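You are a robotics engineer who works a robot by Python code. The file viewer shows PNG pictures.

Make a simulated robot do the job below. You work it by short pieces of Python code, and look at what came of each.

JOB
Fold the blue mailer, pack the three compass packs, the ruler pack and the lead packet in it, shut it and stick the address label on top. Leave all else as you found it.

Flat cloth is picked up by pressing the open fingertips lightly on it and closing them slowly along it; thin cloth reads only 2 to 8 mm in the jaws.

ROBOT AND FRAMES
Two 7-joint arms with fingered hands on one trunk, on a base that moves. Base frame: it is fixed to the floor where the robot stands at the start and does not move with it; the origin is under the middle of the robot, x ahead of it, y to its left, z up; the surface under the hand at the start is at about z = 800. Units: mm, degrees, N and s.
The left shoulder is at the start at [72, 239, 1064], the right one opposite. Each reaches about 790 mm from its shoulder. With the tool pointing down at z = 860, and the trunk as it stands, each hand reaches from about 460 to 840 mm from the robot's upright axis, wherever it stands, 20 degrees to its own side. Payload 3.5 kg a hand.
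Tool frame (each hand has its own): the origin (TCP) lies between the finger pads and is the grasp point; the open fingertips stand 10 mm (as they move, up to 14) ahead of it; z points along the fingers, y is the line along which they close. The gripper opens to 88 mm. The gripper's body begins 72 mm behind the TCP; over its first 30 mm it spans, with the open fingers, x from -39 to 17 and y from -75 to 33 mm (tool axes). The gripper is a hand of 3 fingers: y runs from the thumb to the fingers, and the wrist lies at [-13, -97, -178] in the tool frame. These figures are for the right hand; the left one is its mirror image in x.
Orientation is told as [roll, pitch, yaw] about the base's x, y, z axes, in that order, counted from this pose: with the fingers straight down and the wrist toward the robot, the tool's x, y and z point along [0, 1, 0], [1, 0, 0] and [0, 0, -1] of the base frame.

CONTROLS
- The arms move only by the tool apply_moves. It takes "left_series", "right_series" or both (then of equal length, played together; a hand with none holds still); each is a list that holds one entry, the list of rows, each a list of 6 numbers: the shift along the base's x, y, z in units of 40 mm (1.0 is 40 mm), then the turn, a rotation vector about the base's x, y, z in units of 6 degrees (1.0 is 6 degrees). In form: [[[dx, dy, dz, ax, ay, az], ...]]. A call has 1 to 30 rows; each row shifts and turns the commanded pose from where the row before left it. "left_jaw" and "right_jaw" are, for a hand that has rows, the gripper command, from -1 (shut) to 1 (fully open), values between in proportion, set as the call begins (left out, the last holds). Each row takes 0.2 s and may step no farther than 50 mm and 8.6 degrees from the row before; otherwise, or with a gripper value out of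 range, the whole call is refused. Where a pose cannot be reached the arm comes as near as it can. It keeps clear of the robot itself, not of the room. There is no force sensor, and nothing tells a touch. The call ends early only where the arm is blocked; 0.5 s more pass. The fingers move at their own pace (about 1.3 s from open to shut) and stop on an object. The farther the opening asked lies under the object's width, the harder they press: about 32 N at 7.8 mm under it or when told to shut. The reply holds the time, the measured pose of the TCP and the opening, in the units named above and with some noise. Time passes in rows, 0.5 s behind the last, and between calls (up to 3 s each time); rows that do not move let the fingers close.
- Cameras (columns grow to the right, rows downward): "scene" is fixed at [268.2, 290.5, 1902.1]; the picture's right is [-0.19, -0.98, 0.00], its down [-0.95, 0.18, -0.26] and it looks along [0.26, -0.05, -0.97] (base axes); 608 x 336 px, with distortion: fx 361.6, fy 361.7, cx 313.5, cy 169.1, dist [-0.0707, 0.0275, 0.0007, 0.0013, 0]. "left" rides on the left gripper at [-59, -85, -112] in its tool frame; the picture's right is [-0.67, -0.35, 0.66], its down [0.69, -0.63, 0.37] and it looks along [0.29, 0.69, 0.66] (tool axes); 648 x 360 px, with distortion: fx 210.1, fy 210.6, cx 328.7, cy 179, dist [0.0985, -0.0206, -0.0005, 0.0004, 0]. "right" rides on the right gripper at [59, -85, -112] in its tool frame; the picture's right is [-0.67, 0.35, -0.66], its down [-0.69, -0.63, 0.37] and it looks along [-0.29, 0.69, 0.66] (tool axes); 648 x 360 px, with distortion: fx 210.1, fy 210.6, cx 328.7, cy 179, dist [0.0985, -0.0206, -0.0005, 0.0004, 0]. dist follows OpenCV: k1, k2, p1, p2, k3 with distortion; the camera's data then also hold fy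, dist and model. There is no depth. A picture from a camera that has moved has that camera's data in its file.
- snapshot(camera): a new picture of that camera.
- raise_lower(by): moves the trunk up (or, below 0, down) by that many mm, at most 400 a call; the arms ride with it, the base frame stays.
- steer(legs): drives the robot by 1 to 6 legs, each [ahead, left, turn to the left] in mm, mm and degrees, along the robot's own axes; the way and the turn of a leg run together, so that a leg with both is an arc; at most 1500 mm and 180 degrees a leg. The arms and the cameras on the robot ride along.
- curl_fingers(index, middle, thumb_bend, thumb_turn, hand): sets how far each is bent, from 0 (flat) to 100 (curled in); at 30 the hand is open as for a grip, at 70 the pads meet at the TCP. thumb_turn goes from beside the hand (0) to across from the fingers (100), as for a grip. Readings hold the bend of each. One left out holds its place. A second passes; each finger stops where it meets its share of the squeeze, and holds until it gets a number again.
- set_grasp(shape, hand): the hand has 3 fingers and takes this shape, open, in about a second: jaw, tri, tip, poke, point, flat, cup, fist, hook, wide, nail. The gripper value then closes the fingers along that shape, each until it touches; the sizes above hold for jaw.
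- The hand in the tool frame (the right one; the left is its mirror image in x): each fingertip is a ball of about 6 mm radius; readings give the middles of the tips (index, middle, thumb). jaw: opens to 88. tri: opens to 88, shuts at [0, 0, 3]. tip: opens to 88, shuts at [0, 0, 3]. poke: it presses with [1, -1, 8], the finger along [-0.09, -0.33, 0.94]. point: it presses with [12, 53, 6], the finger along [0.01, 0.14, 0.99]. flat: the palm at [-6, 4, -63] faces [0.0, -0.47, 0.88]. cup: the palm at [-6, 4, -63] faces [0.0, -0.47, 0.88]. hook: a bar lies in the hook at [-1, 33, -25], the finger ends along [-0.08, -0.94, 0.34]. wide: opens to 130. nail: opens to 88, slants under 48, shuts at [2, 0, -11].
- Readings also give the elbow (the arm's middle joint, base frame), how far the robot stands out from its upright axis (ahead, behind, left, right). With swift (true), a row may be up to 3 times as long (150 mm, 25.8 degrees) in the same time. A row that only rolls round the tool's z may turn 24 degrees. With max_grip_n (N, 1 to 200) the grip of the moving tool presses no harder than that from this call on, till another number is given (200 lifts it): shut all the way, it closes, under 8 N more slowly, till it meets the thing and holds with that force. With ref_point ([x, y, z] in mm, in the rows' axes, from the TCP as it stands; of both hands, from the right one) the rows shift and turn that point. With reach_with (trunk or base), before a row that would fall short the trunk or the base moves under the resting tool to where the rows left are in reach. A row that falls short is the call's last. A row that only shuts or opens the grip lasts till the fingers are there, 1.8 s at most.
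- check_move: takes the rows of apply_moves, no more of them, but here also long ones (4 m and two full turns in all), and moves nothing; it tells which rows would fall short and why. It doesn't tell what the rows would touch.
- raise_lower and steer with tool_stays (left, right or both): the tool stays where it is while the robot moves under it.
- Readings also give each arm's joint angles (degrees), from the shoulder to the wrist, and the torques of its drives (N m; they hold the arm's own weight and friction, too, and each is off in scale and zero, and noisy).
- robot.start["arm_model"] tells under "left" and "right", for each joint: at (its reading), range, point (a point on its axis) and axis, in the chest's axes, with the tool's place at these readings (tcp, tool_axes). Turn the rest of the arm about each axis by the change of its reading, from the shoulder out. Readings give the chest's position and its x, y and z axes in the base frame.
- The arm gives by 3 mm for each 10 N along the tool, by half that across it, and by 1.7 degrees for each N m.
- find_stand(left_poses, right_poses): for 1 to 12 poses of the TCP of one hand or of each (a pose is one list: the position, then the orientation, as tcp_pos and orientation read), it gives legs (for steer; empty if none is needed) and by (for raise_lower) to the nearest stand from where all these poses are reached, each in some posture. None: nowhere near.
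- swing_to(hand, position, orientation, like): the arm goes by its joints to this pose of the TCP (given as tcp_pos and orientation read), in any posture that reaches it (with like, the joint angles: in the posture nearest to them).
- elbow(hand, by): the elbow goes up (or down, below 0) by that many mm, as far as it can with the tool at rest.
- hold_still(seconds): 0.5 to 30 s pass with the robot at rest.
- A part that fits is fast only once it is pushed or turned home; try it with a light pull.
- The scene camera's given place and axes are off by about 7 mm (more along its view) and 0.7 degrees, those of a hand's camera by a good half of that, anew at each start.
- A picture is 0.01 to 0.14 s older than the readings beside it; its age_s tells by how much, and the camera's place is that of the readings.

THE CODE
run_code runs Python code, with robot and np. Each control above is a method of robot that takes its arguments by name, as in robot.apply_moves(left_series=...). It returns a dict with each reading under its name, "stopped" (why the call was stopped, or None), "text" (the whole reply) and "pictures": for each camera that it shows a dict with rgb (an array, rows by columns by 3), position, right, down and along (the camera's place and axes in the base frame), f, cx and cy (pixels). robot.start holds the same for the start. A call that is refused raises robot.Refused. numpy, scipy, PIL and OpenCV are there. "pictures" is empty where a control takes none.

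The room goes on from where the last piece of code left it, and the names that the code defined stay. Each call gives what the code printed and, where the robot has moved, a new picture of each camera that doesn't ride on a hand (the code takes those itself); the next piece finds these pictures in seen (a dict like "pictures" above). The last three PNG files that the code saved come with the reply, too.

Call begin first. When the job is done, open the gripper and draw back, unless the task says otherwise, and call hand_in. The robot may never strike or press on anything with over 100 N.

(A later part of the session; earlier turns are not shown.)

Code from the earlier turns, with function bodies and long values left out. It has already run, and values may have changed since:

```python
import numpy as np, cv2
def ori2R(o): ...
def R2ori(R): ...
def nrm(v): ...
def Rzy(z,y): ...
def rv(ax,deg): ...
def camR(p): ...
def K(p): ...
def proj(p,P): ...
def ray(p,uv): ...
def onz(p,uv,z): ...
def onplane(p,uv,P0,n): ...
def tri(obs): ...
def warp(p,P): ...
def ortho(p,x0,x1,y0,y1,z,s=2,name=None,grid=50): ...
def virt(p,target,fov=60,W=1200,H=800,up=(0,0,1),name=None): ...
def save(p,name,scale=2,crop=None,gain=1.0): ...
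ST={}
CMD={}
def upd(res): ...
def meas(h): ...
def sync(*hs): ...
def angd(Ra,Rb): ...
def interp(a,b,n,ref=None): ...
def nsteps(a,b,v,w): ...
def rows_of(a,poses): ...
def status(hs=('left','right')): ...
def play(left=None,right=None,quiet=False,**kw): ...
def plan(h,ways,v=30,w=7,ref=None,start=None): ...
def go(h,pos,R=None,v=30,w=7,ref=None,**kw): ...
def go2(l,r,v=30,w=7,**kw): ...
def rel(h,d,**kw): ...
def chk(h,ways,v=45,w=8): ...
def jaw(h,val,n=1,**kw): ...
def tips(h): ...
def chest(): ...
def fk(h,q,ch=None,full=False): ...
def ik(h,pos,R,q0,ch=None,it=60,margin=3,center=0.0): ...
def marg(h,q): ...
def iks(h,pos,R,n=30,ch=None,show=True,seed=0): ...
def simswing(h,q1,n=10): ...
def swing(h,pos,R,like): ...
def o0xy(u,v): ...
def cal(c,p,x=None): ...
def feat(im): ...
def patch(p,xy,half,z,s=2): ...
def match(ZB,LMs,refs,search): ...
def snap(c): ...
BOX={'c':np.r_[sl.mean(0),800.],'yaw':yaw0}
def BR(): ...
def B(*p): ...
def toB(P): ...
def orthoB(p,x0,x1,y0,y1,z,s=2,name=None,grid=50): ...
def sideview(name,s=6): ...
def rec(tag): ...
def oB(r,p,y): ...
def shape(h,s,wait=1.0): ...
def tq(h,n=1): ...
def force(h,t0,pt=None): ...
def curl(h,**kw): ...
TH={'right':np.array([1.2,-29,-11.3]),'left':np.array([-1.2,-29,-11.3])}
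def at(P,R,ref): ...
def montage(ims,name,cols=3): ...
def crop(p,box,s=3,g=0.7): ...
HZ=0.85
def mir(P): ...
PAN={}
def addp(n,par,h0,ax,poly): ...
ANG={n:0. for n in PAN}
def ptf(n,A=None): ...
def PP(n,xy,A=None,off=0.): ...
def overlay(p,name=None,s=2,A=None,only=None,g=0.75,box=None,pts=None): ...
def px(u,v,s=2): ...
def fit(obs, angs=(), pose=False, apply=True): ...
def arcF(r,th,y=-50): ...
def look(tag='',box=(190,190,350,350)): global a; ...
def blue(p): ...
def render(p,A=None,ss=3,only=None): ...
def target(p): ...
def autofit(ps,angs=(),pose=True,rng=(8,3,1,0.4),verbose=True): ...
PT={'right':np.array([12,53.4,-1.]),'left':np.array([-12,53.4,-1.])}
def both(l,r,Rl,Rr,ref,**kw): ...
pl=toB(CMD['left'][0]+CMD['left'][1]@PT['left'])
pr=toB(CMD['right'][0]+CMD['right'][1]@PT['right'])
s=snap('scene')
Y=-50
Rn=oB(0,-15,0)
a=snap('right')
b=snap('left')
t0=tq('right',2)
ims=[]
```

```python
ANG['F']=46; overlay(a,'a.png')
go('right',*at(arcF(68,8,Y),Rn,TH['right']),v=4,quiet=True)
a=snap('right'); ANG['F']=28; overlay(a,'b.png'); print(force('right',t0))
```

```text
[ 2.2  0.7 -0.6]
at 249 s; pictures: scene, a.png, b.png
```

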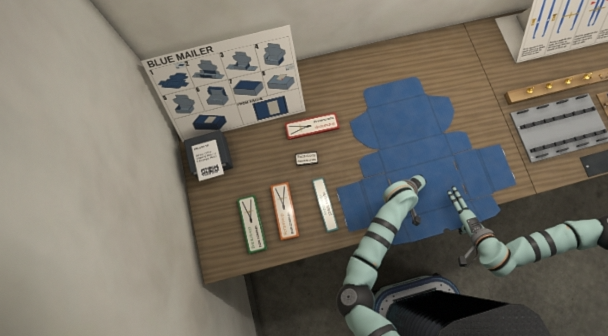

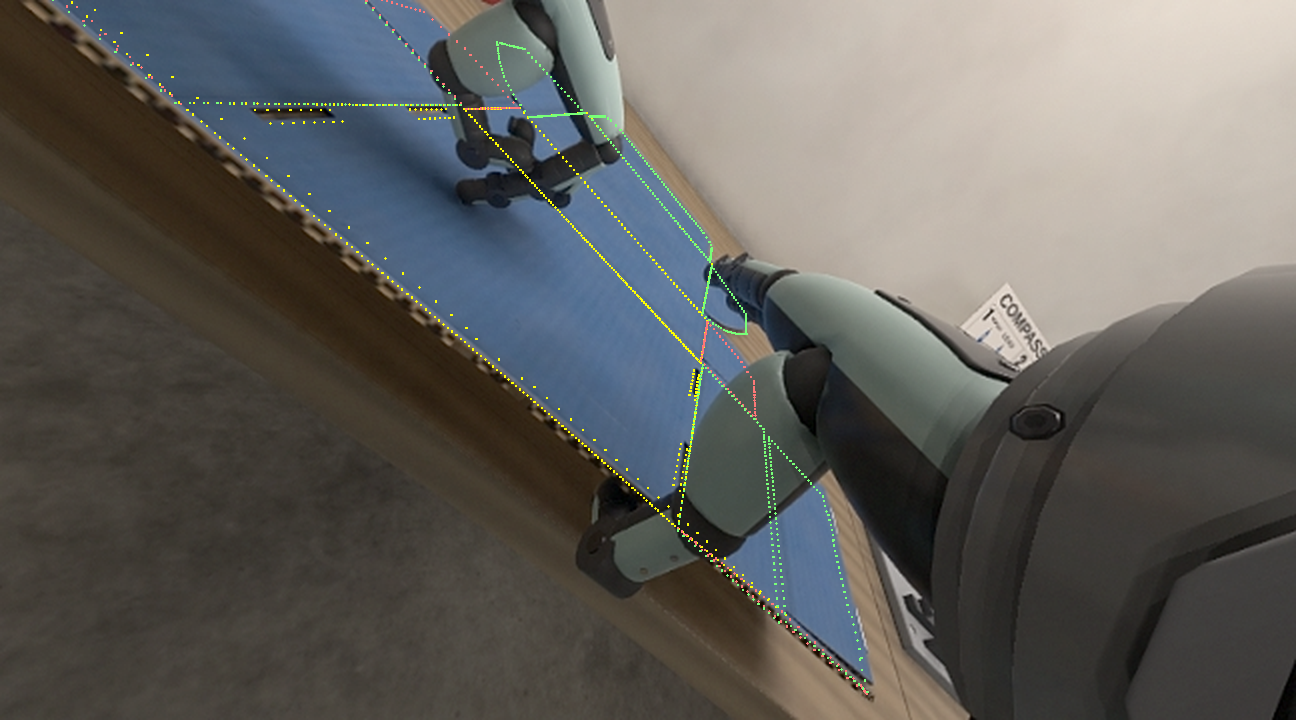

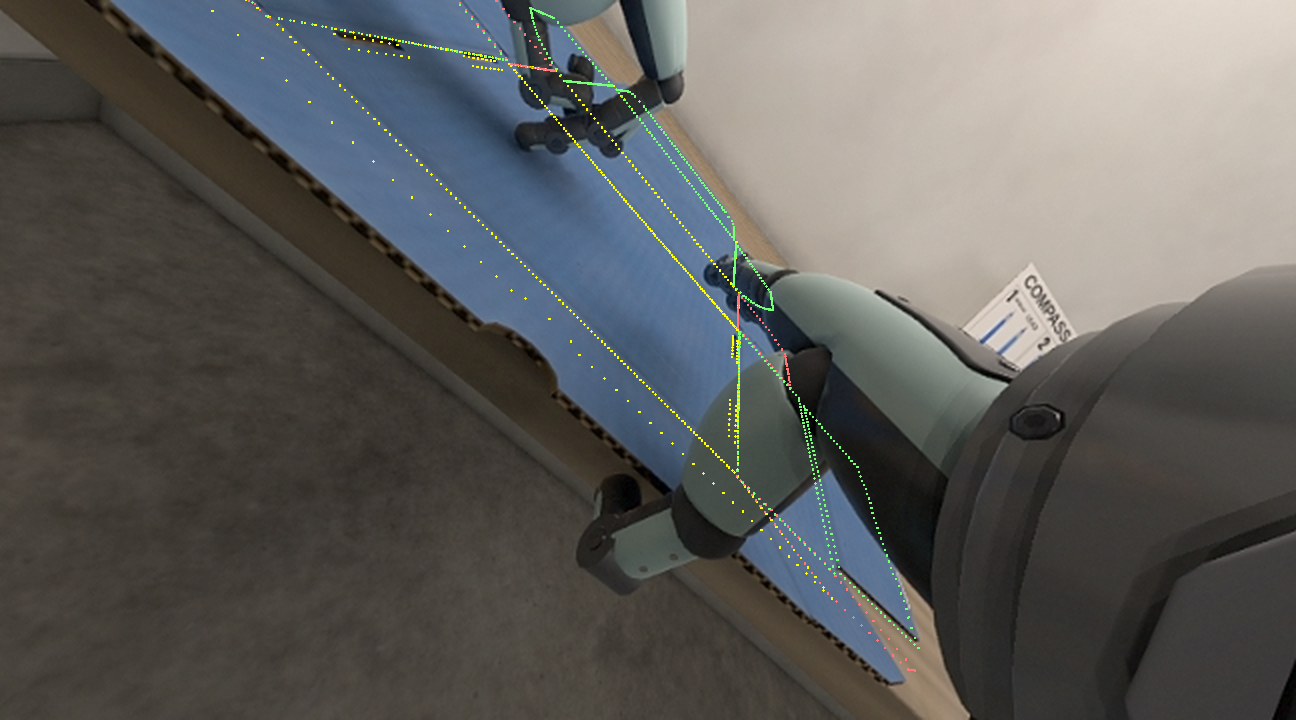

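```python
b=snap('left')
fit([(a,'F',(-157,10.5),px(478,325)),(a,'F',(-157,-10.5),px(555,393)),(a,'base',(-41,113),px(368,39)),(a,'base',(41,113),px(480,55)),(a,'eFR',(-138.5,-188),px(903,682)),(a,'IR',(-71.5,-284),px(917,638))],['F'],pose=True)
lib5=r'''
from matplotlib.path import Path as MPath
'''
def inpoly(q,P):
    x,y=q; c=False
    for a_,b_ in zip(P,np.roll(P,-1,0)):
        if (a_[1]>y)!=(b_[1]>y) and x<(b_[0]-a_[0])*(y-a_[1])/(b_[1]-a_[1])+a_[0]: c=not c
    return c
def pdist(n,X,A=None):
    R,t=ptf(n,A); Q=(X-t)@R; P=PAN[n]['poly'][:,:2]; q=Q[:,:2]; dz=Q[:,2]-HZ
    a_=P; b_=np.roll(P,-1,0); ab=b_-a_
    tt=np.clip(((q[:,None]-a_)*ab).sum(-1)/(ab*ab).sum(-1),0,1); de=np.linalg.norm(q[:,None]-(a_+tt[...,None]*ab),axis=-1).min(1)
    cr=((a_[:,1]>q[:,None,1])!=(b_[:,1]>q[:,None,1]))&(q[:,None,0]<ab[:,0]*(q[:,None,1]-a_[:,1])/np.where(ab[:,1]==0,1e-9,ab[:,1])+a_[:,0])
    ins=cr.sum(1)%2==1
    return np.sqrt(np.where(ins,0,de)**2+dz**2)
def chain(pts,r,name,step=7):
    out=[]; r=np.broadcast_to(r,len(pts))
    for i in range(len(pts)-1):
        a_,b_=np.array(pts[i],float),np.array(pts[i+1],float); n=max(2,int(np.linalg.norm(b_-a_)/max(step,r[i]/2))+1)
        for t in np.linspace(0,1,n): out.append((a_+(b_-a_)*t,r[i]+(r[i+1]-r[i])*t,name))
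    return out
IDX={'jaw':[(8,24,-65),(7,40,-27),(6,45,-8),(5,49,2)],'flat':[(8,24,-65),(9,52,-42),(10,70,-28),(10,80,-20)],'poke':[(8,24,-65),(5,14,-28),(3,6,-8),(1,-1,2)],'point':[(8,24,-65),(10,51,-32),(11,56,-9),(12,53,0)],'shut':[(8,24,-65),(7,27,-26),(6,16,-6),(5,6,3)],'nail':[(8,24,-65),(4,50,-34),(2,41,-14),(0,28,-10)],'curl':[(8,24,-65),(7,22,-26),(6,0,-26),(5,-4,-40)]}
MID={'jaw':[(-9,24,-65),(-9,48,-34),(-9,50,-10),(-9,50,3)],'flat':[(-9,24,-65),(-9,55,-42),(-9,76,-26),(-9,89,-16)],'curl':[(-9,24,-65),(-9,22,-26),(-8,0,-26),(-8,-4,-40)],'shut':[(-9,24,-65),(-9,32,-26),(-9,18,-6),(-9,6,3)]}
THB={'jaw':[(3,-42,-43),(1,-48,-13),(0,-51,2)],'nail':[(3,-42,-43),(2,-50,-16),(1,-29,-11)],'poke':[(5,-38,-40),(6,-14,-15),(6,-3,-33)],'shut':[(3,-35,-42),(1,-22,-14),(0,-7,3)],'point':[(12,-7,-43),(14,17,-18),(15,30,-22)]}
SH={'jaw':('jaw','jaw','jaw'),'shut':('shut','shut','shut'),'poke':('poke','curl','poke'),'point':('point','curl','point'),'thumb':('flat','flat','nail'),'thumbj':('flat','flat','jaw'),'nail':('nail','curl','nail'),'thumbc':('curl','curl','nail'),'thumbjc':('curl','curl','jaw')}
def handsph(h,sh):
    i,m,t=SH[sh] if isinstance(sh,str) else sh
    S=chain(IDX[i],7,'index')+chain(MID[m],7,'middle')+chain(THB[t],7,'thumb')+chain([(5,-26,-78),THB[t][0]],[14,10],'thenar')
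    for x in(8,-10): S+=chain([(x,20,-68),(x-3,-20,-88),(x-6,-52,-106)],[10,13,17],'palm')
    S+=chain([(-12,-68,-122),(-13,-85,-150),(-13,-97,-178)],[36,40,46],'wrist')+chain([(59,-85,-112),(62,-93,-120),(20,-85,-135)],[15,17,9],'cam')
    X=np.array([s_[0] for s_ in S]); 
    if h=='left': X[:,0]*=-1
    return X,np.array([s_[1] for s_ in S]),[s_[2] for s_ in S]
def body(h,pose,sh,q=None):
    X,r,nm=handsph(h,sh); X=pose[0]+X@pose[1].T
    if q is not None:
        P,R,pts,ax=fk(h,q,full=True); S=chain([pts[5],pts[3]],[42,50],'forearm')+chain([pts[3],pts[1]],[55,55],'upper')
        X=np.r_[X,[s_[0] for s_ in S]]; r=np.r_[r,[s_[1] for s_ in S]]; nm=nm+[s_[2] for s_ in S]
    return X,r,np.array(nm)
def clear(h,pose,sh,A=None,q0=None,thr=12,other=None,show=True):
    q,e=ik(h,pose[0],pose[1],ST[h+'_joint angles'] if q0 is None else q0,center=5,it=40)
    X,r,nm=body(h,pose,sh,q); Xb=toB(X); out={}
    ds={n:pdist(n,Xb,A)-r-0.85 for n in PAN}
    ds['table']=np.where(X[:,0]+r>317-0.07*(X[:,1]+107),Xb[:,2]-r,99)
    if other is not None: ds['OTHER']=(np.linalg.norm(X[:,None]-other[0],axis=-1)-other[1]).min(1)-r
    for n,d in ds.items():
        for part in set(nm[d<thr]): out[part+'-'+n]=round(float(d[nm==part].min()))
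    if show: print(h[0],'ik %.0f marg %.0f'%(e,marg(h,q)),np.round(q).astype(int).tolist(),out)
    return q,(X,r)
def tiltA(th): return th
# tilt check: emulate by a rotated base transform
_ptf=ptf
BASE={'R':np.eye(3),'t':np.zeros(3)}
def ptf(n,A=None):
    A=ANG if A is None else {**ANG,**A}
    p=PAN[n]
    if p['par'] is None: return A.get('_R',np.eye(3)),A.get('_t',np.zeros(3))
    R,t=ptf(p['par'],A); Ri=rv(p['ax'],A[n]); return R@Ri, R@(p['h0']-Ri@p['h0'])+t
def tilt(n,th):
    p=PAN[n]; R=rv(p['ax'],-th); return {'_R':R,'_t':p['h0']-R@p['h0'],n:th}
for th in(0,30,55,65):
    A={**tilt('K',th),'F':24}
    ql,bl=clear('left',(B(135,70,10),oB(0,0,-65)),'poke',A)
    clear('right',at(B(PP('F',(-146,-50),A,-7)),oB(0,-15+th/3,0),TH['right']),'thumb',A,other=bl)
```

```text
{'F': 21.1} dpose [-2.1  1.5  1. ] res [ 1.2  1.3 -1.6 -1.9 -2.   3.1 -2.   2.6 -1.4 -1.3 -0.5  1.9]
l ik 47 marg 18 [72, 12, -45, 20, 103, -61, -45] {'index-K': -1, 'index-table': 1}
r ik 0 marg 28 [49, 36, -75, 116, 29, -104, 122] {'thumb-F': -1, 'thenar-F': 10}
l ik 47 marg 18 [72, 12, -45, 20, 103, -61, -45] {'index-K': -1, 'index-table': 1}
r ik 0 marg 28 [68, 42, -69, 116, 64, -107, 120] {'thumb-F': -1}
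l ik 47 marg 18 [72, 12, -45, 20, 103, -61, -45] {'index-K': -1, 'forearm-eFL': -31, 'index-table': 1}
r ik 0 marg 47 [82, 41, -67, 97, 82, -97, 103] {'thumb-F': -1}
l ik 47 marg 18 [72, 12, -45, 20, 103, -61, -45] {'cam-base': 4, 'forearm-F': 8, 'index-K': -1, 'forearm-eFL': -40, 'cam-SL': 2, 'forearm-SL': 8, 'index-table': 1}
r ik 0 marg 59 [86, 38, -67, 85, 87, -94, 93] {'thumb-F': -1}
at 249 s; pictures: none, as the robot has not moved
```

```python
go('right',*at(B(-185,Y,10),Rn,TH['right']),v=10,quiet=True)
go2((B(5,75,120),None),at(B(-185,Y,110),Rn,TH['right']),quiet=True)
c0=dict(CMD)
r=upd(robot.steer(legs=[[80,0,0]],tool_stays='both')); print(r['stopped'],ST['robot x, y, heading']); status(); sync()
for th in(0,30,45,55):
    A={**tilt('K',th),'F':24}
    ql,bl=clear('left',(B(135,80,10),oB(0,0,-60)),'poke',A)
    clear('right',at(B(PP('F',(-146,-50),A,-7)),oB(0,-15+th/3,0),TH['right']),'thumb',A,other=bl)
a=snap('right'); b=snap('left'); s=snap('scene'); autofit([a,b],['F'],rng=(1,.4)); overlay(a,'a.png'); overlay(b,'b.png');
```

```text
None [-49.2, -123.6, 3.9]
left pos [423.5 -31.4 917.9] ori [ -0.1   0.  -56. ] err [-1.4  0.5 -2.1] aerr [-0.1  0.1  0.2] w 0.3 q [58, 47, -52, 108, 86, -72, 26]
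right pos [ 278.6 -171.5  905.8] ori [  0.1 -14.8   3.8] err [ 2.2 -0.8 -0.8] aerr [0.1 0.2 0. ] w 96.4 q [32, 26, -66, 144, 44, -152, 131]
l ik 0 marg 48 [61, 25, -49, 54, 92, -61, -18] {'index-K': -1, 'index-table': 1}
r ik 0 marg 17 [35, 33, -73, 127, 23, -117, 122] {'thumb-F': -1, 'thenar-F': 10}
l ik 0 marg 48 [61, 25, -49, 54, 92, -61, -18] {'index-K': -1, 'index-table': 1}
r ik 0 marg 13 [40, 26, -47, 131, 62, -141, 118] {'thumb-F': -1}
l ik 0 marg 48 [61, 25, -49, 54, 92, -61, -18] {'index-K': -1, 'index-table': 1}
r ik 0 marg 20 [54, 31, -45, 124, 81, -140, 123] {'thumb-F': -1}
l ik 0 marg 48 [61, 25, -49, 54, 92, -61, -18] {'index-K': -1, 'forearm-eFL': 1, 'index-table': 1}
r ik 0 marg 27 [60, 31, -42, 116, 86, -137, 118] {'thumb-F': -1}
box [ 428.5 -106.   800. ] 4.42 d [2.6 1.  0. ] -0.12 {'F': np.float64(20.5)} cost 2517->1622
at 254 s; pictures: scene, a.png, b.png
```

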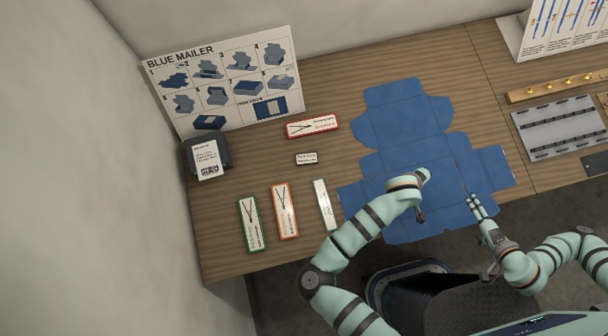

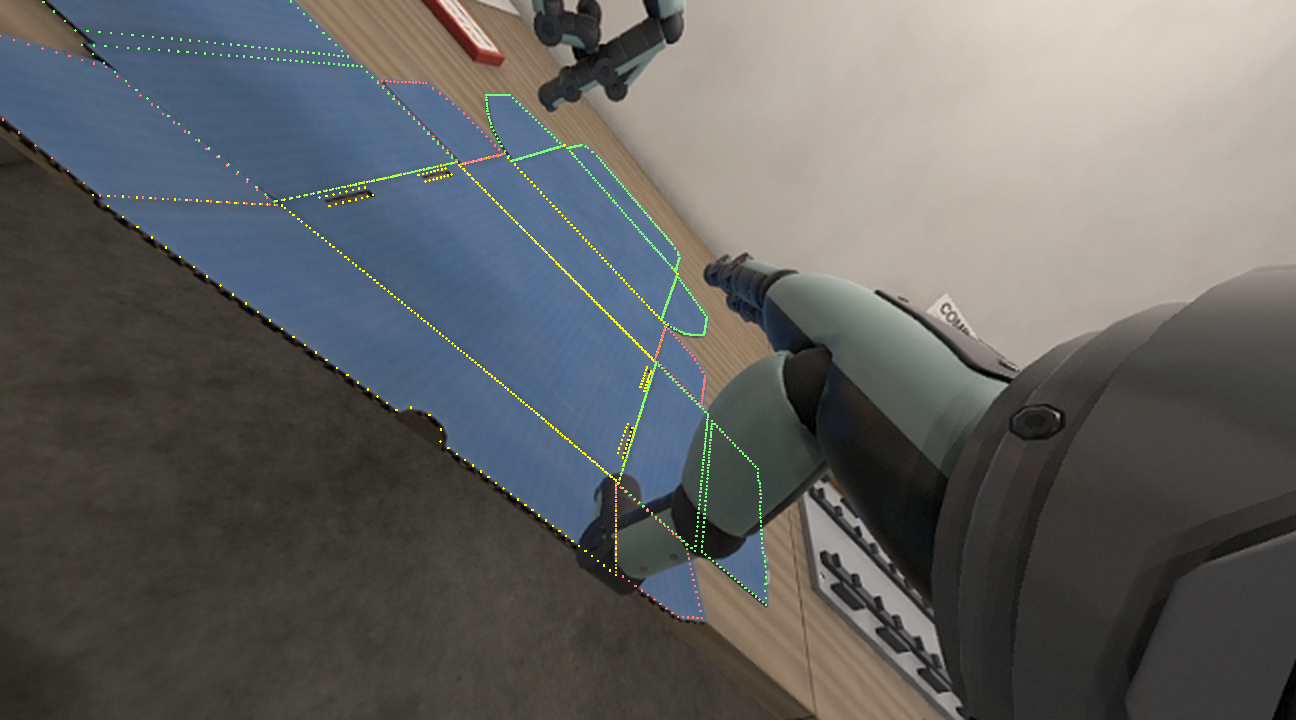

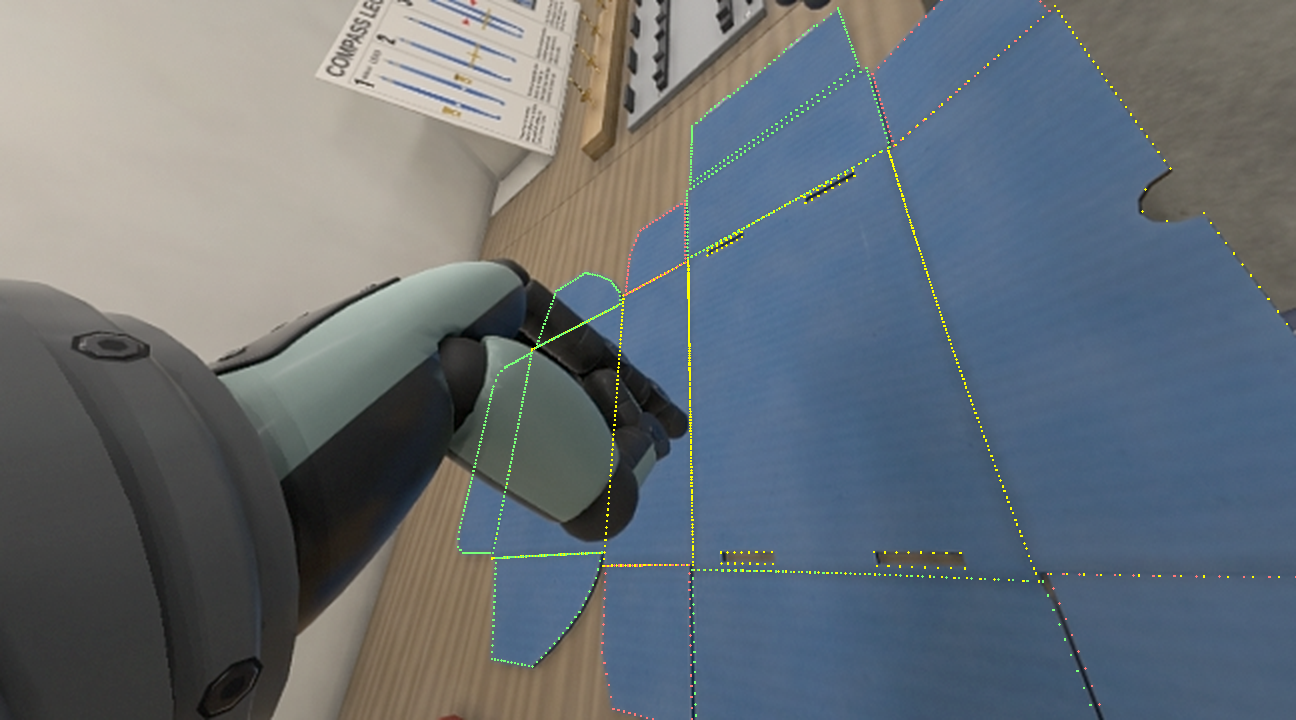

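```python
go('right',*at(B(-180,Y,40),Rn,TH['right']),v=15,quiet=True)
shape('left','point',1.5)
def hold(h,P,R,ref,F=10,z0=14,zmin=-3):
    go(h,*at(B(P[0],P[1],z0+P[2]),R,ref),quiet=True,v=25); t=tq(h)
    for z in np.arange(5,zmin-.1,-1.5):
        go(h,*at(B(P[0],P[1],z+P[2]),R,ref),quiet=True,v=5); f=force(h,t,tips(h)[0])
        if f[2]>F: break
    print('hold',h,z,f,toB(tips(h)[0]),ST[h+'_bend'])
Rl=oB(0,18,-55)
for th in(0,45,55):
    A={**tilt('K',th),'F':24}
    ql,bl=clear('left',at(B(135,70,8),Rl,PT['left']),'point',A)
go('left',*at(B(135,70,60),Rl,PT['left']))
hold('left',(135,70,0),Rl,PT['left'])
go('right',*at(B(-175,Y,10),Rn,TH['right']),v=15,quiet=True)
go('right',*at(B(PP('F',(-144,Y),None,-9)),Rn,TH['right']),v=8)
t0=tq('right',2); ims=[]
for ths in((0,3,6,9,12,15),(18,21,24,27,30),(33,36,39,42,45),(48,51,54)):
    P=[]
    for th in ths:
        A={**tilt('K',th),'F':20.5+min(th,18)/3}
        P.append(at(B(PP('F',(-144,Y),A,-7)),oB(0,-15+th/3,0),TH['right']))
    play(right=plan('right',P,v=8),quiet=True); print(th,force('right',t0),toB(tips('left')[0]))
    a=snap('right'); ims.append(overlay(a,A=A,s=1.1))
montage(ims,'a.png',2); b=snap('left'); overlay(b,'b.png',A=A);
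```

```text
left point [29.0, 100.0, 98.0, 87.0] [[-11.0, 49.8, 1.9], [7.6, -6.4, -47.7], [-14.9, 24.9, -21.8]] 0.3
l ik 0 marg 50 [68, 27, -57, 54, 94, -78, 2] {'index-K': -2, 'index-table': 0}
l ik 0 marg 50 [68, 27, -57, 54, 94, -78, 2] {'index-K': -2, 'index-table': 0}
l ik 0 marg 50 [68, 27, -57, 54, 94, -78, 2] {'index-K': -2, 'index-table': 0}
left pos [535.4  21.  876.3] ori [ -0.2  18.3 -50.5] err [ 0.9 -0.2  0.7] aerr [0.1 0.3 0.1] w 0.3 q [72, 32, -58, 62, 99, -84, 9]
hold left 2.0 [-0.3  3.2 12.2] [134.7  72.5   9.1] [32.0, 100.0, 98.0, 87.0]
right pos [ 319.2 -166.9  813.1] ori [  0.  -15.1   3.7] err [-1.6 -0.8  0.8] aerr [ 0.  -0.1 -0.1] w 96.4 q [44, 35, -82, 126, 30, -121, 136]
15 [-2.8 -1.5  0.8] [135.9  66.1   7.9]
30 [-3.  -1.2  0.7] [136.2  65.5   8.4]
45 [-0.9 -0.7 -2. ] [135.8  67.1   8.8]
54 [-0.4 -1.3 -3.5] [136.4  66.3   9.5]
at 276 s; pictures: scene, a.png, b.png
```

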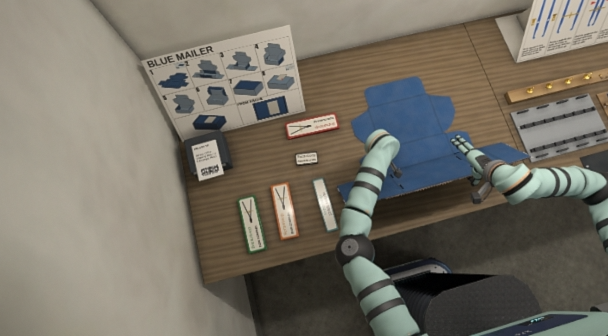

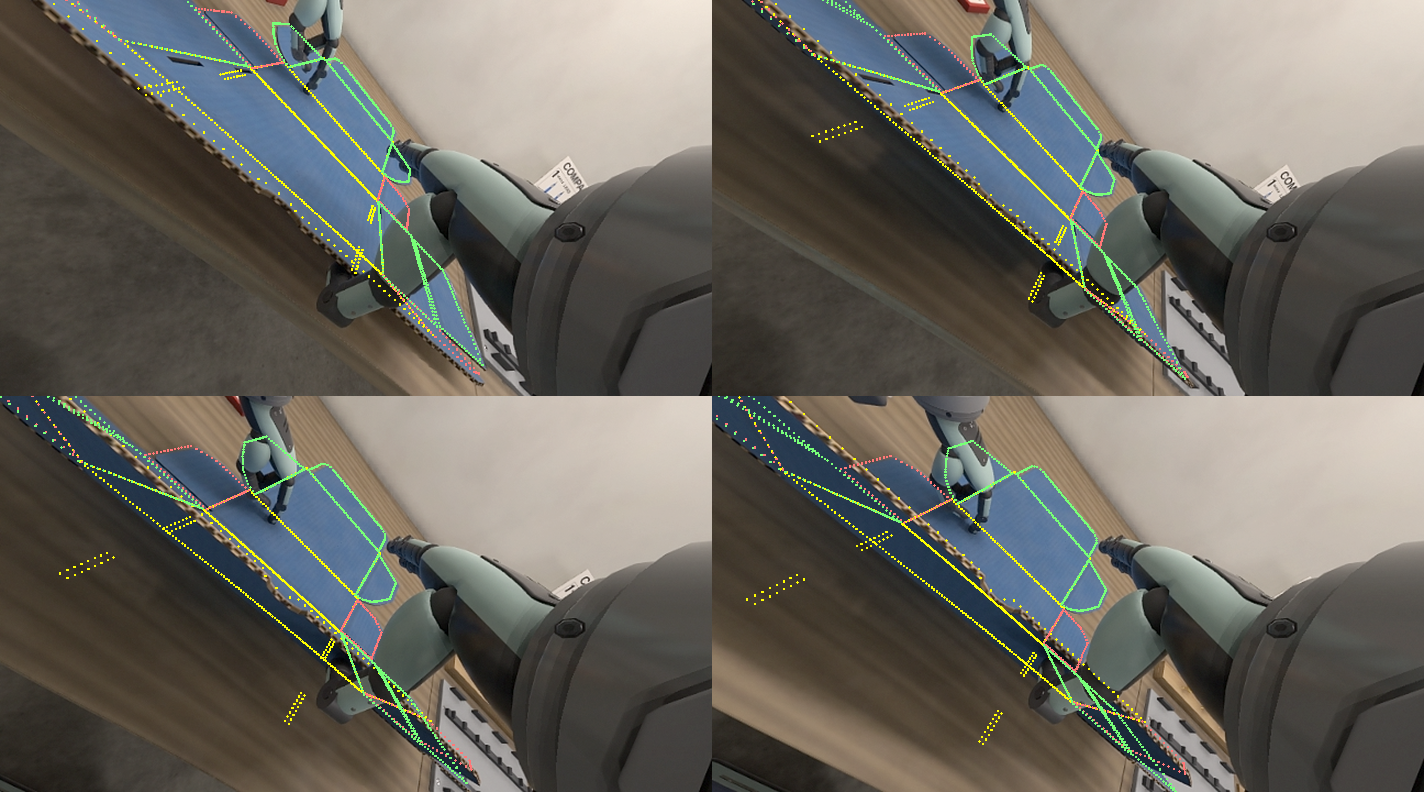

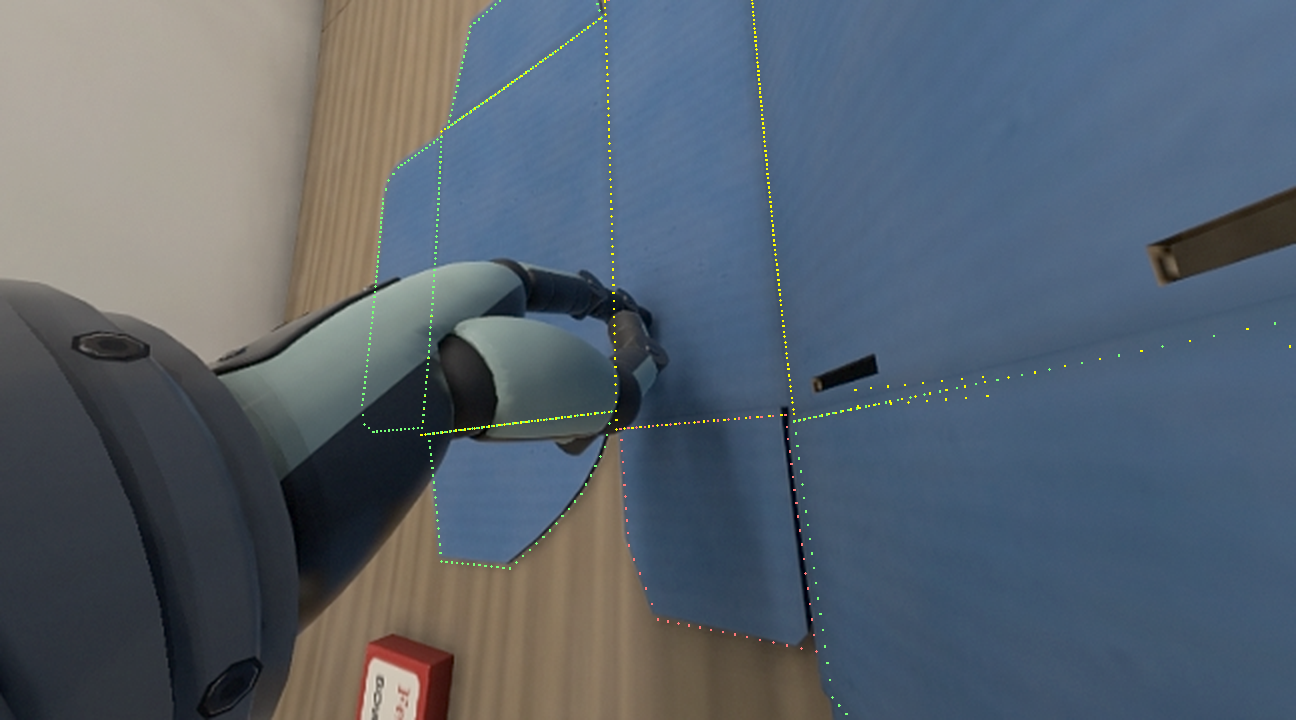

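```python
def tpose(th):
    A={**tilt('K',th),'F':20.5+min(th,18)/3}
    return A,at(B(PP('F',(-144,Y),A,-7)),oB(0,-15+th/3,0),TH['right'])
for th in (60,64,68):
    A,p=tpose(th); ql,bl=clear('left',CMD['left'],'point',A,thr=25); clear('right',p,'thumb',A,other=bl,thr=20)
print(ST['left_joint angles'])
play(right=plan('right',[tpose(t)[1] for t in (57,60)],v=8),quiet=True)
play(right=plan('right',[tpose(t)[1] for t in range(57,20,-3)],v=10),quiet=True)
a=snap('right'); overlay(a,'a.png',A={**tilt('K',32),'F':20.5});
```

```text
l ik 0 marg 49 [68, 26, -56, 53, 93, -77, 1] {'cam-F': 20, 'thumb-K': 21, 'index-K': -8, 'index-lid': 12, 'cam-eFL': 19, 'forearm-eFL': 2, 'thumb-table': 22, 'index-table': -6}
r ik 0 marg 34 [72, 39, -54, 110, 87, -119, 114] {'thumb-F': -1, 'thenar-F': 14}
l ik 0 marg 49 [68, 26, -56, 53, 93, -77, 1] {'cam-base': 15, 'cam-F': 9, 'thumb-K': 21, 'index-K': -8, 'index-lid': 12, 'cam-eFL': 8, 'forearm-eFL': -8, 'cam-SL': 15, 'thumb-table': 22, 'index-table': -6}
r ik 0 marg 39 [73, 38, -53, 105, 88, -118, 110] {'thumb-F': -1, 'thenar-F': 15}
l ik 0 marg 49 [68, 26, -56, 53, 93, -77, 1] {'cam-base': 5, 'cam-F': -1, 'thumb-K': 21, 'index-K': -8, 'index-lid': 12, 'cam-eFL': -3, 'forearm-eFL': -16, 'cam-SL': 4, 'thumb-table': 22, 'index-table': -6}
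r ik 0 marg 43 [74, 37, -52, 101, 89, -118, 107] {'thumb-F': -1, 'thenar-F': 16}
[68.0, 28.0, -57.3, 55.8, 94.1, -75.8, 2.2]
at 283 s; pictures: scene, a.png
```

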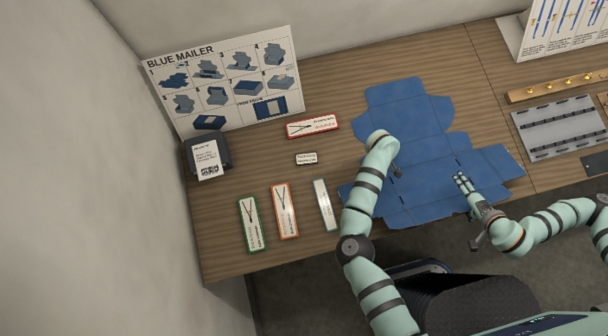

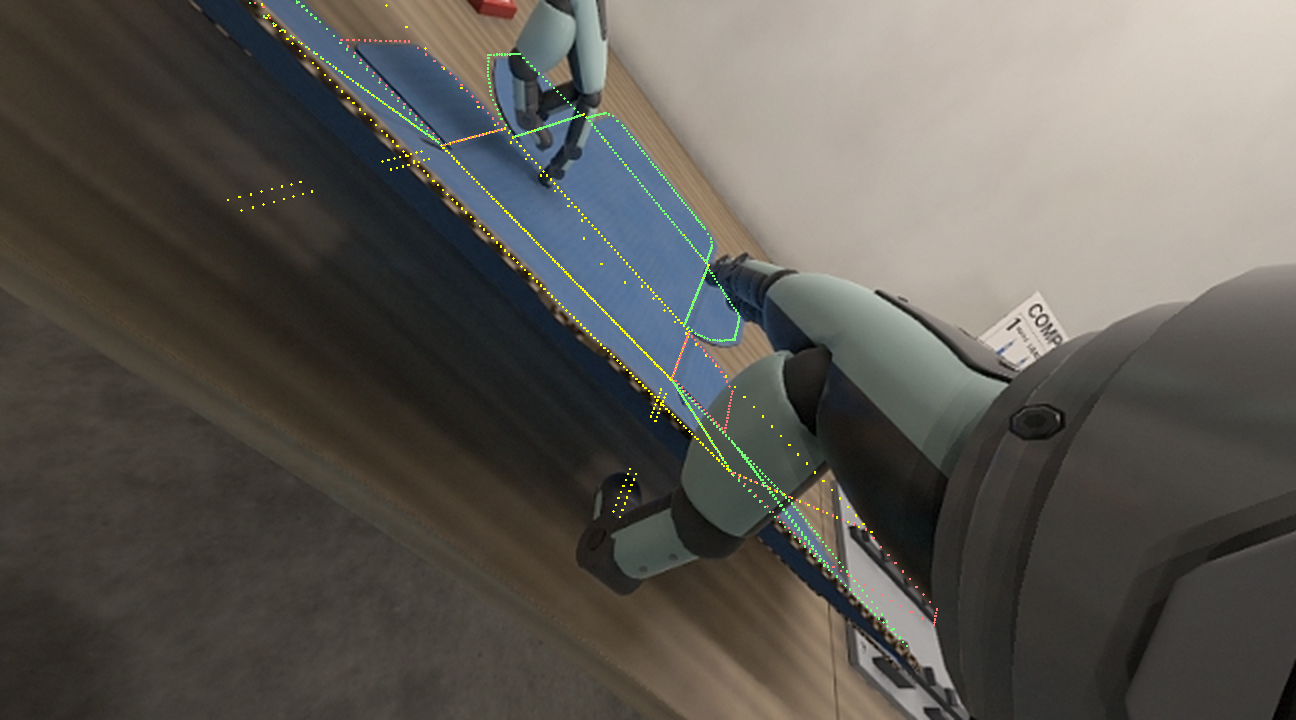

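```python
go('right',*at(B(-185,-70,70),oB(0,-10,0),TH['right']),v=15)
P=[at(B(PP('K',(135,70),{'K':t},7)),Rl,PT['left']) for t in range(0,40,4)]
play(left=plan('left',P,v=4),quiet=True)
go('left',*at(B(40,70,120),Rl,PT['left']),v=20)
ANG['K']=27
a=snap('right'); b=snap('left'); s=snap('scene'); autofit([a,b,s],['F','K','lid'],rng=(3,1,.4)); overlay(a,'a.png'); overlay(b,'b.png');
```

```text
right pos [ 277.2 -190.3  863.7] ori [  0.1 -10.    4.7] err [-2.8 -1.4 -0.2] aerr [0.1 0.  0.3] w 96.4 q [40, 37, -74, 142, 46, -138, 138]
left pos [442.4  13.5 935.8] ori [  0.1  18.3 -50.3] err [ 2.6 -0.4  0.2] aerr [0.3 0.1 0.2] w 0.1 q [71, 47, -59, 97, 102, -90, 34]
box [410.5 -94.  800. ] 0.52 d [-18.  12.   0.] -3.90 {'F': np.float64(44.5), 'K': 4.8, 'lid': -4.8} cost 37291->10413
at 291 s; pictures: scene, a.png, b.png
```

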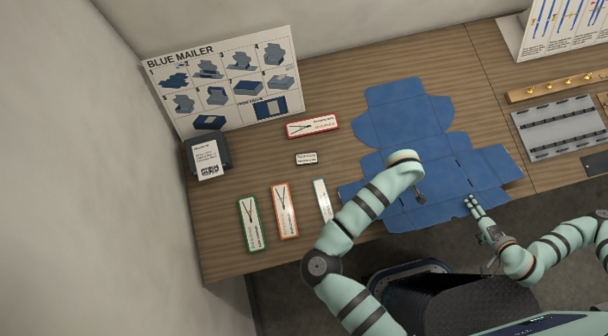

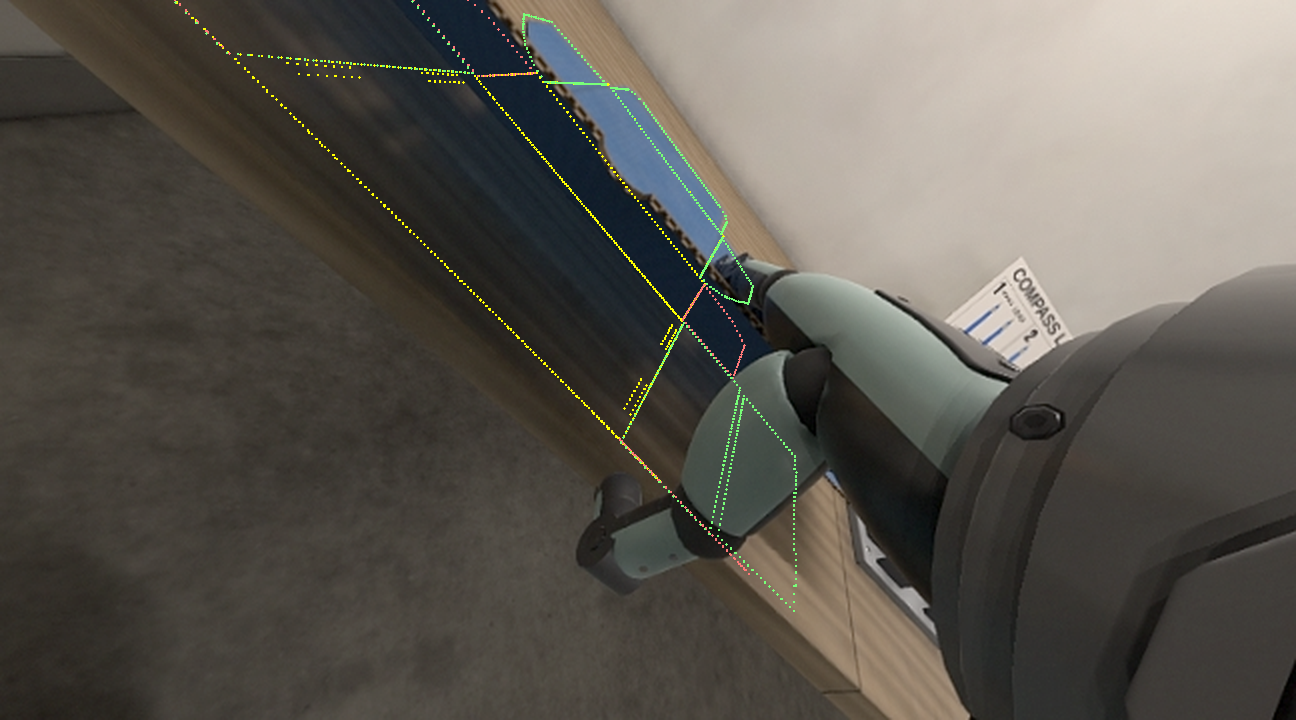

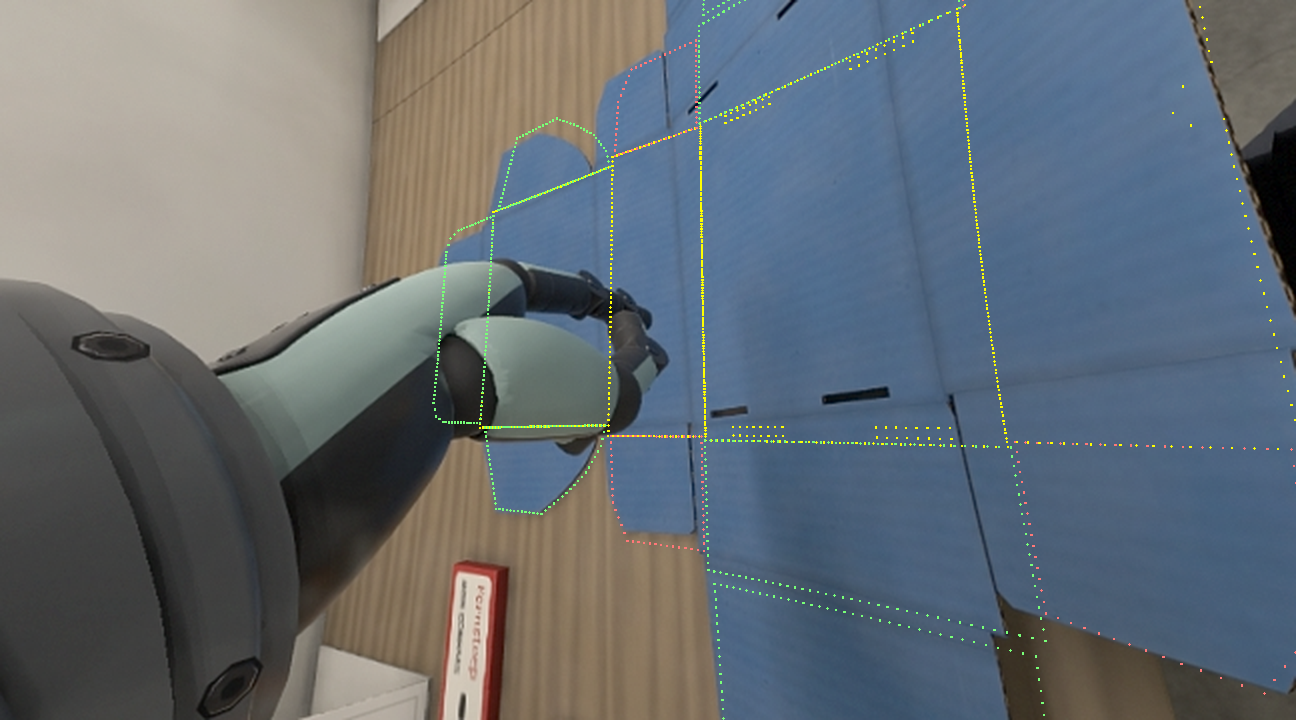

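```python
BOX.update(c=np.array([428.5,-106,800.]),yaw=4.42); ANG.update(F=20.5,K=0,lid=0)
best=[]
for th in range(10,36,2):
    for f in (14,17,20,23,26):
        A={**tilt('K',th),'F':f}
        best.append((sum(float((Wt*(render(p,A)-T)**2).sum()) for p,(T,Wt) in ((q,target(q)) for q in (b,s))),th,f))
print(sorted(best)[:4]); _,th,f=sorted(best)[0]; A={**tilt('K',th),'F':f}
overlay(a,'a.png',A=A); overlay(b,'b.png',A=A); clear('right',CMD['right'],'thumb',A);
```

```text
[(1464.0136108398438, 22, 20), (1495.0504760742188, 24, 17), (1526.5284423828125, 24, 14), (1715.9839477539062, 24, 20)]
r ik 0 marg 3 [28, 33, -65, 141, 36, -133, 121] {'index-F': 2, 'middle-F': 3}
at 291 s; pictures: a.png, b.png
```

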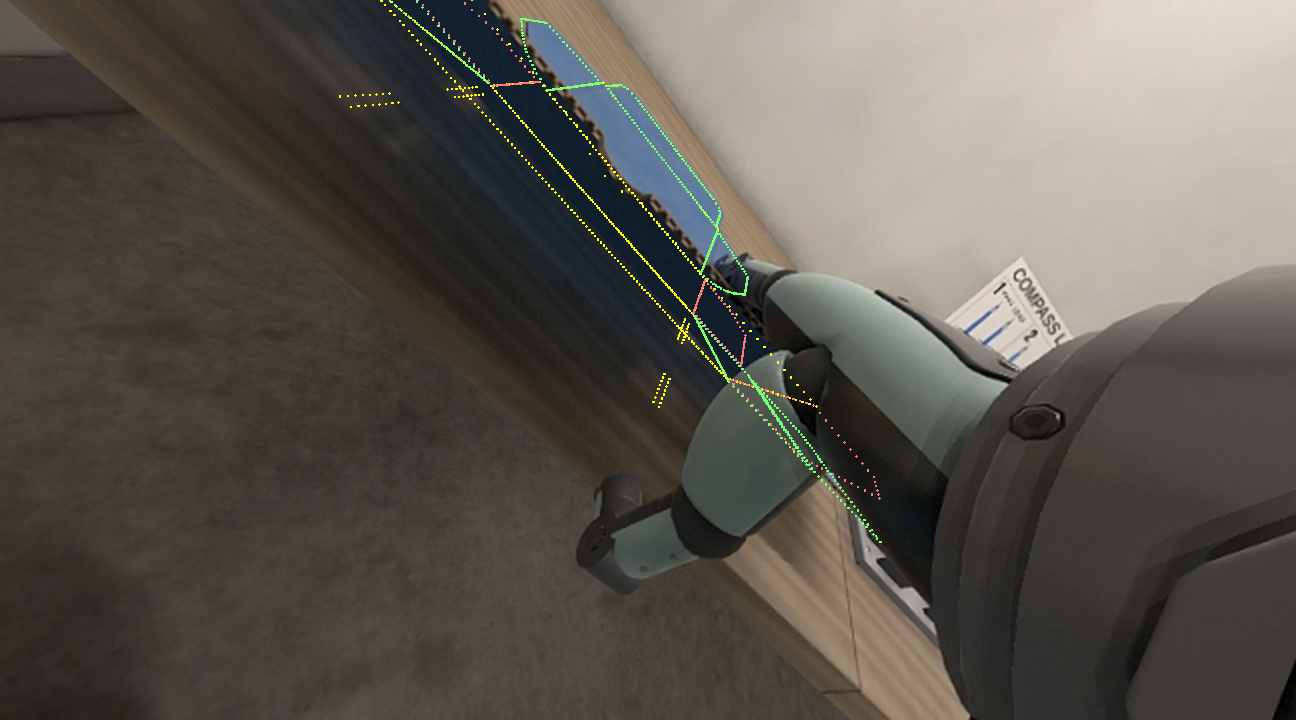

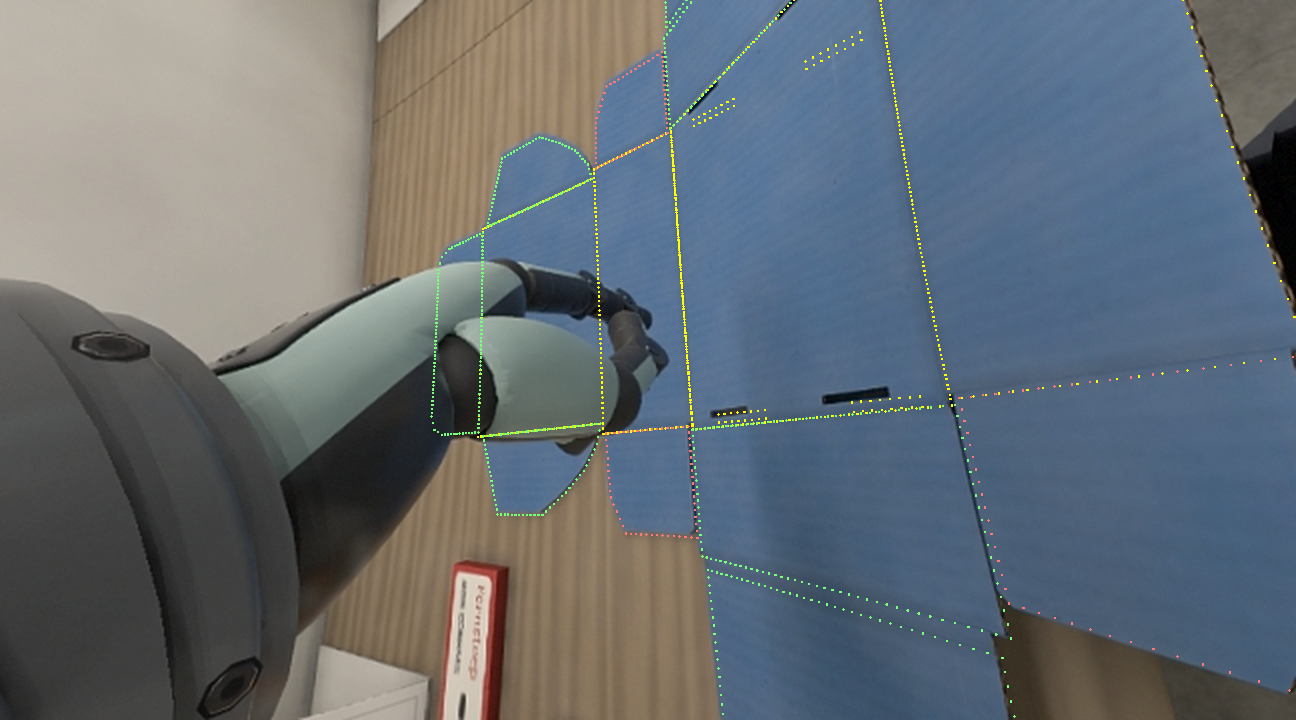

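```python
Rl=oB(0,18,-65); HP=(22,60)
P=[at(B(PP('base',HP,tilt('K',t),8)),Rl,PT['left']) for t in (34,28,24,20,16,12,8,4,2)]
play(left=plan('left',P[:1],v=20)+plan('left',P[1:],v=5,start=P[0]),quiet=True)
hold('left',HP+(0,),Rl,PT['left'],F=11,z0=8)
ANG['K']=25
a=snap('right'); b=snap('left'); s=snap('scene'); autofit([a,b,s],['F','K','lid'],rng=(3,1,.4)); overlay(a,'a.png'); overlay(b,'b.png');
def fpose(th): return at(B(PP('F',(-143,Y),{'F':th},-7)),oB(0,np.interp(th,[20,115],[-12,10]),0),TH['right'])
for th in(20,60,90,118):
    A={'F':th}; ql,bl=clear('left',CMD['left'],'point',A); clear('right',fpose(th),'thumb',A,other=bl)
```

```text
hold left 2.0 [-0.4  2.1 11.6] [21.7 59.4  9.2] [30.0, 100.0, 98.0, 87.0]
box [ 428.1 -108.   800. ] 4.00 d [-0.4 -2.   0. ] -0.42 {'F': 19.9, 'K': 25.0, 'lid': -3.8} cost 3162->2310
l ik 0 marg 57 [59, 39, -61, 87, 90, -79, 13] {'index-base': -8, 'index-table': -6}
r ik 0 marg 18 [37, 34, -73, 126, 28, -117, 123] {'thumb-F': -1, 'thenar-F': 8}
l ik 0 marg 57 [59, 39, -61, 87, 90, -79, 13] {'index-base': -8, 'index-table': -6}
r ik 0 marg 19 [45, 35, -66, 125, 51, -120, 123] {'thumb-F': -1, 'thenar-F': 10}
l ik 0 marg 57 [59, 39, -61, 87, 90, -79, 13] {'index-base': -8, 'index-table': -6}
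r ik 0 marg 26 [53, 36, -64, 118, 63, -114, 119] {'thumb-F': -1}
l ik 0 marg 57 [59, 39, -61, 87, 90, -79, 13] {'index-base': -8, 'index-table': -6}
r ik 0 marg 36 [57, 36, -63, 108, 69, -106, 111] {'thumb-F': -1}
at 296 s; pictures: scene, a.png, b.png
```

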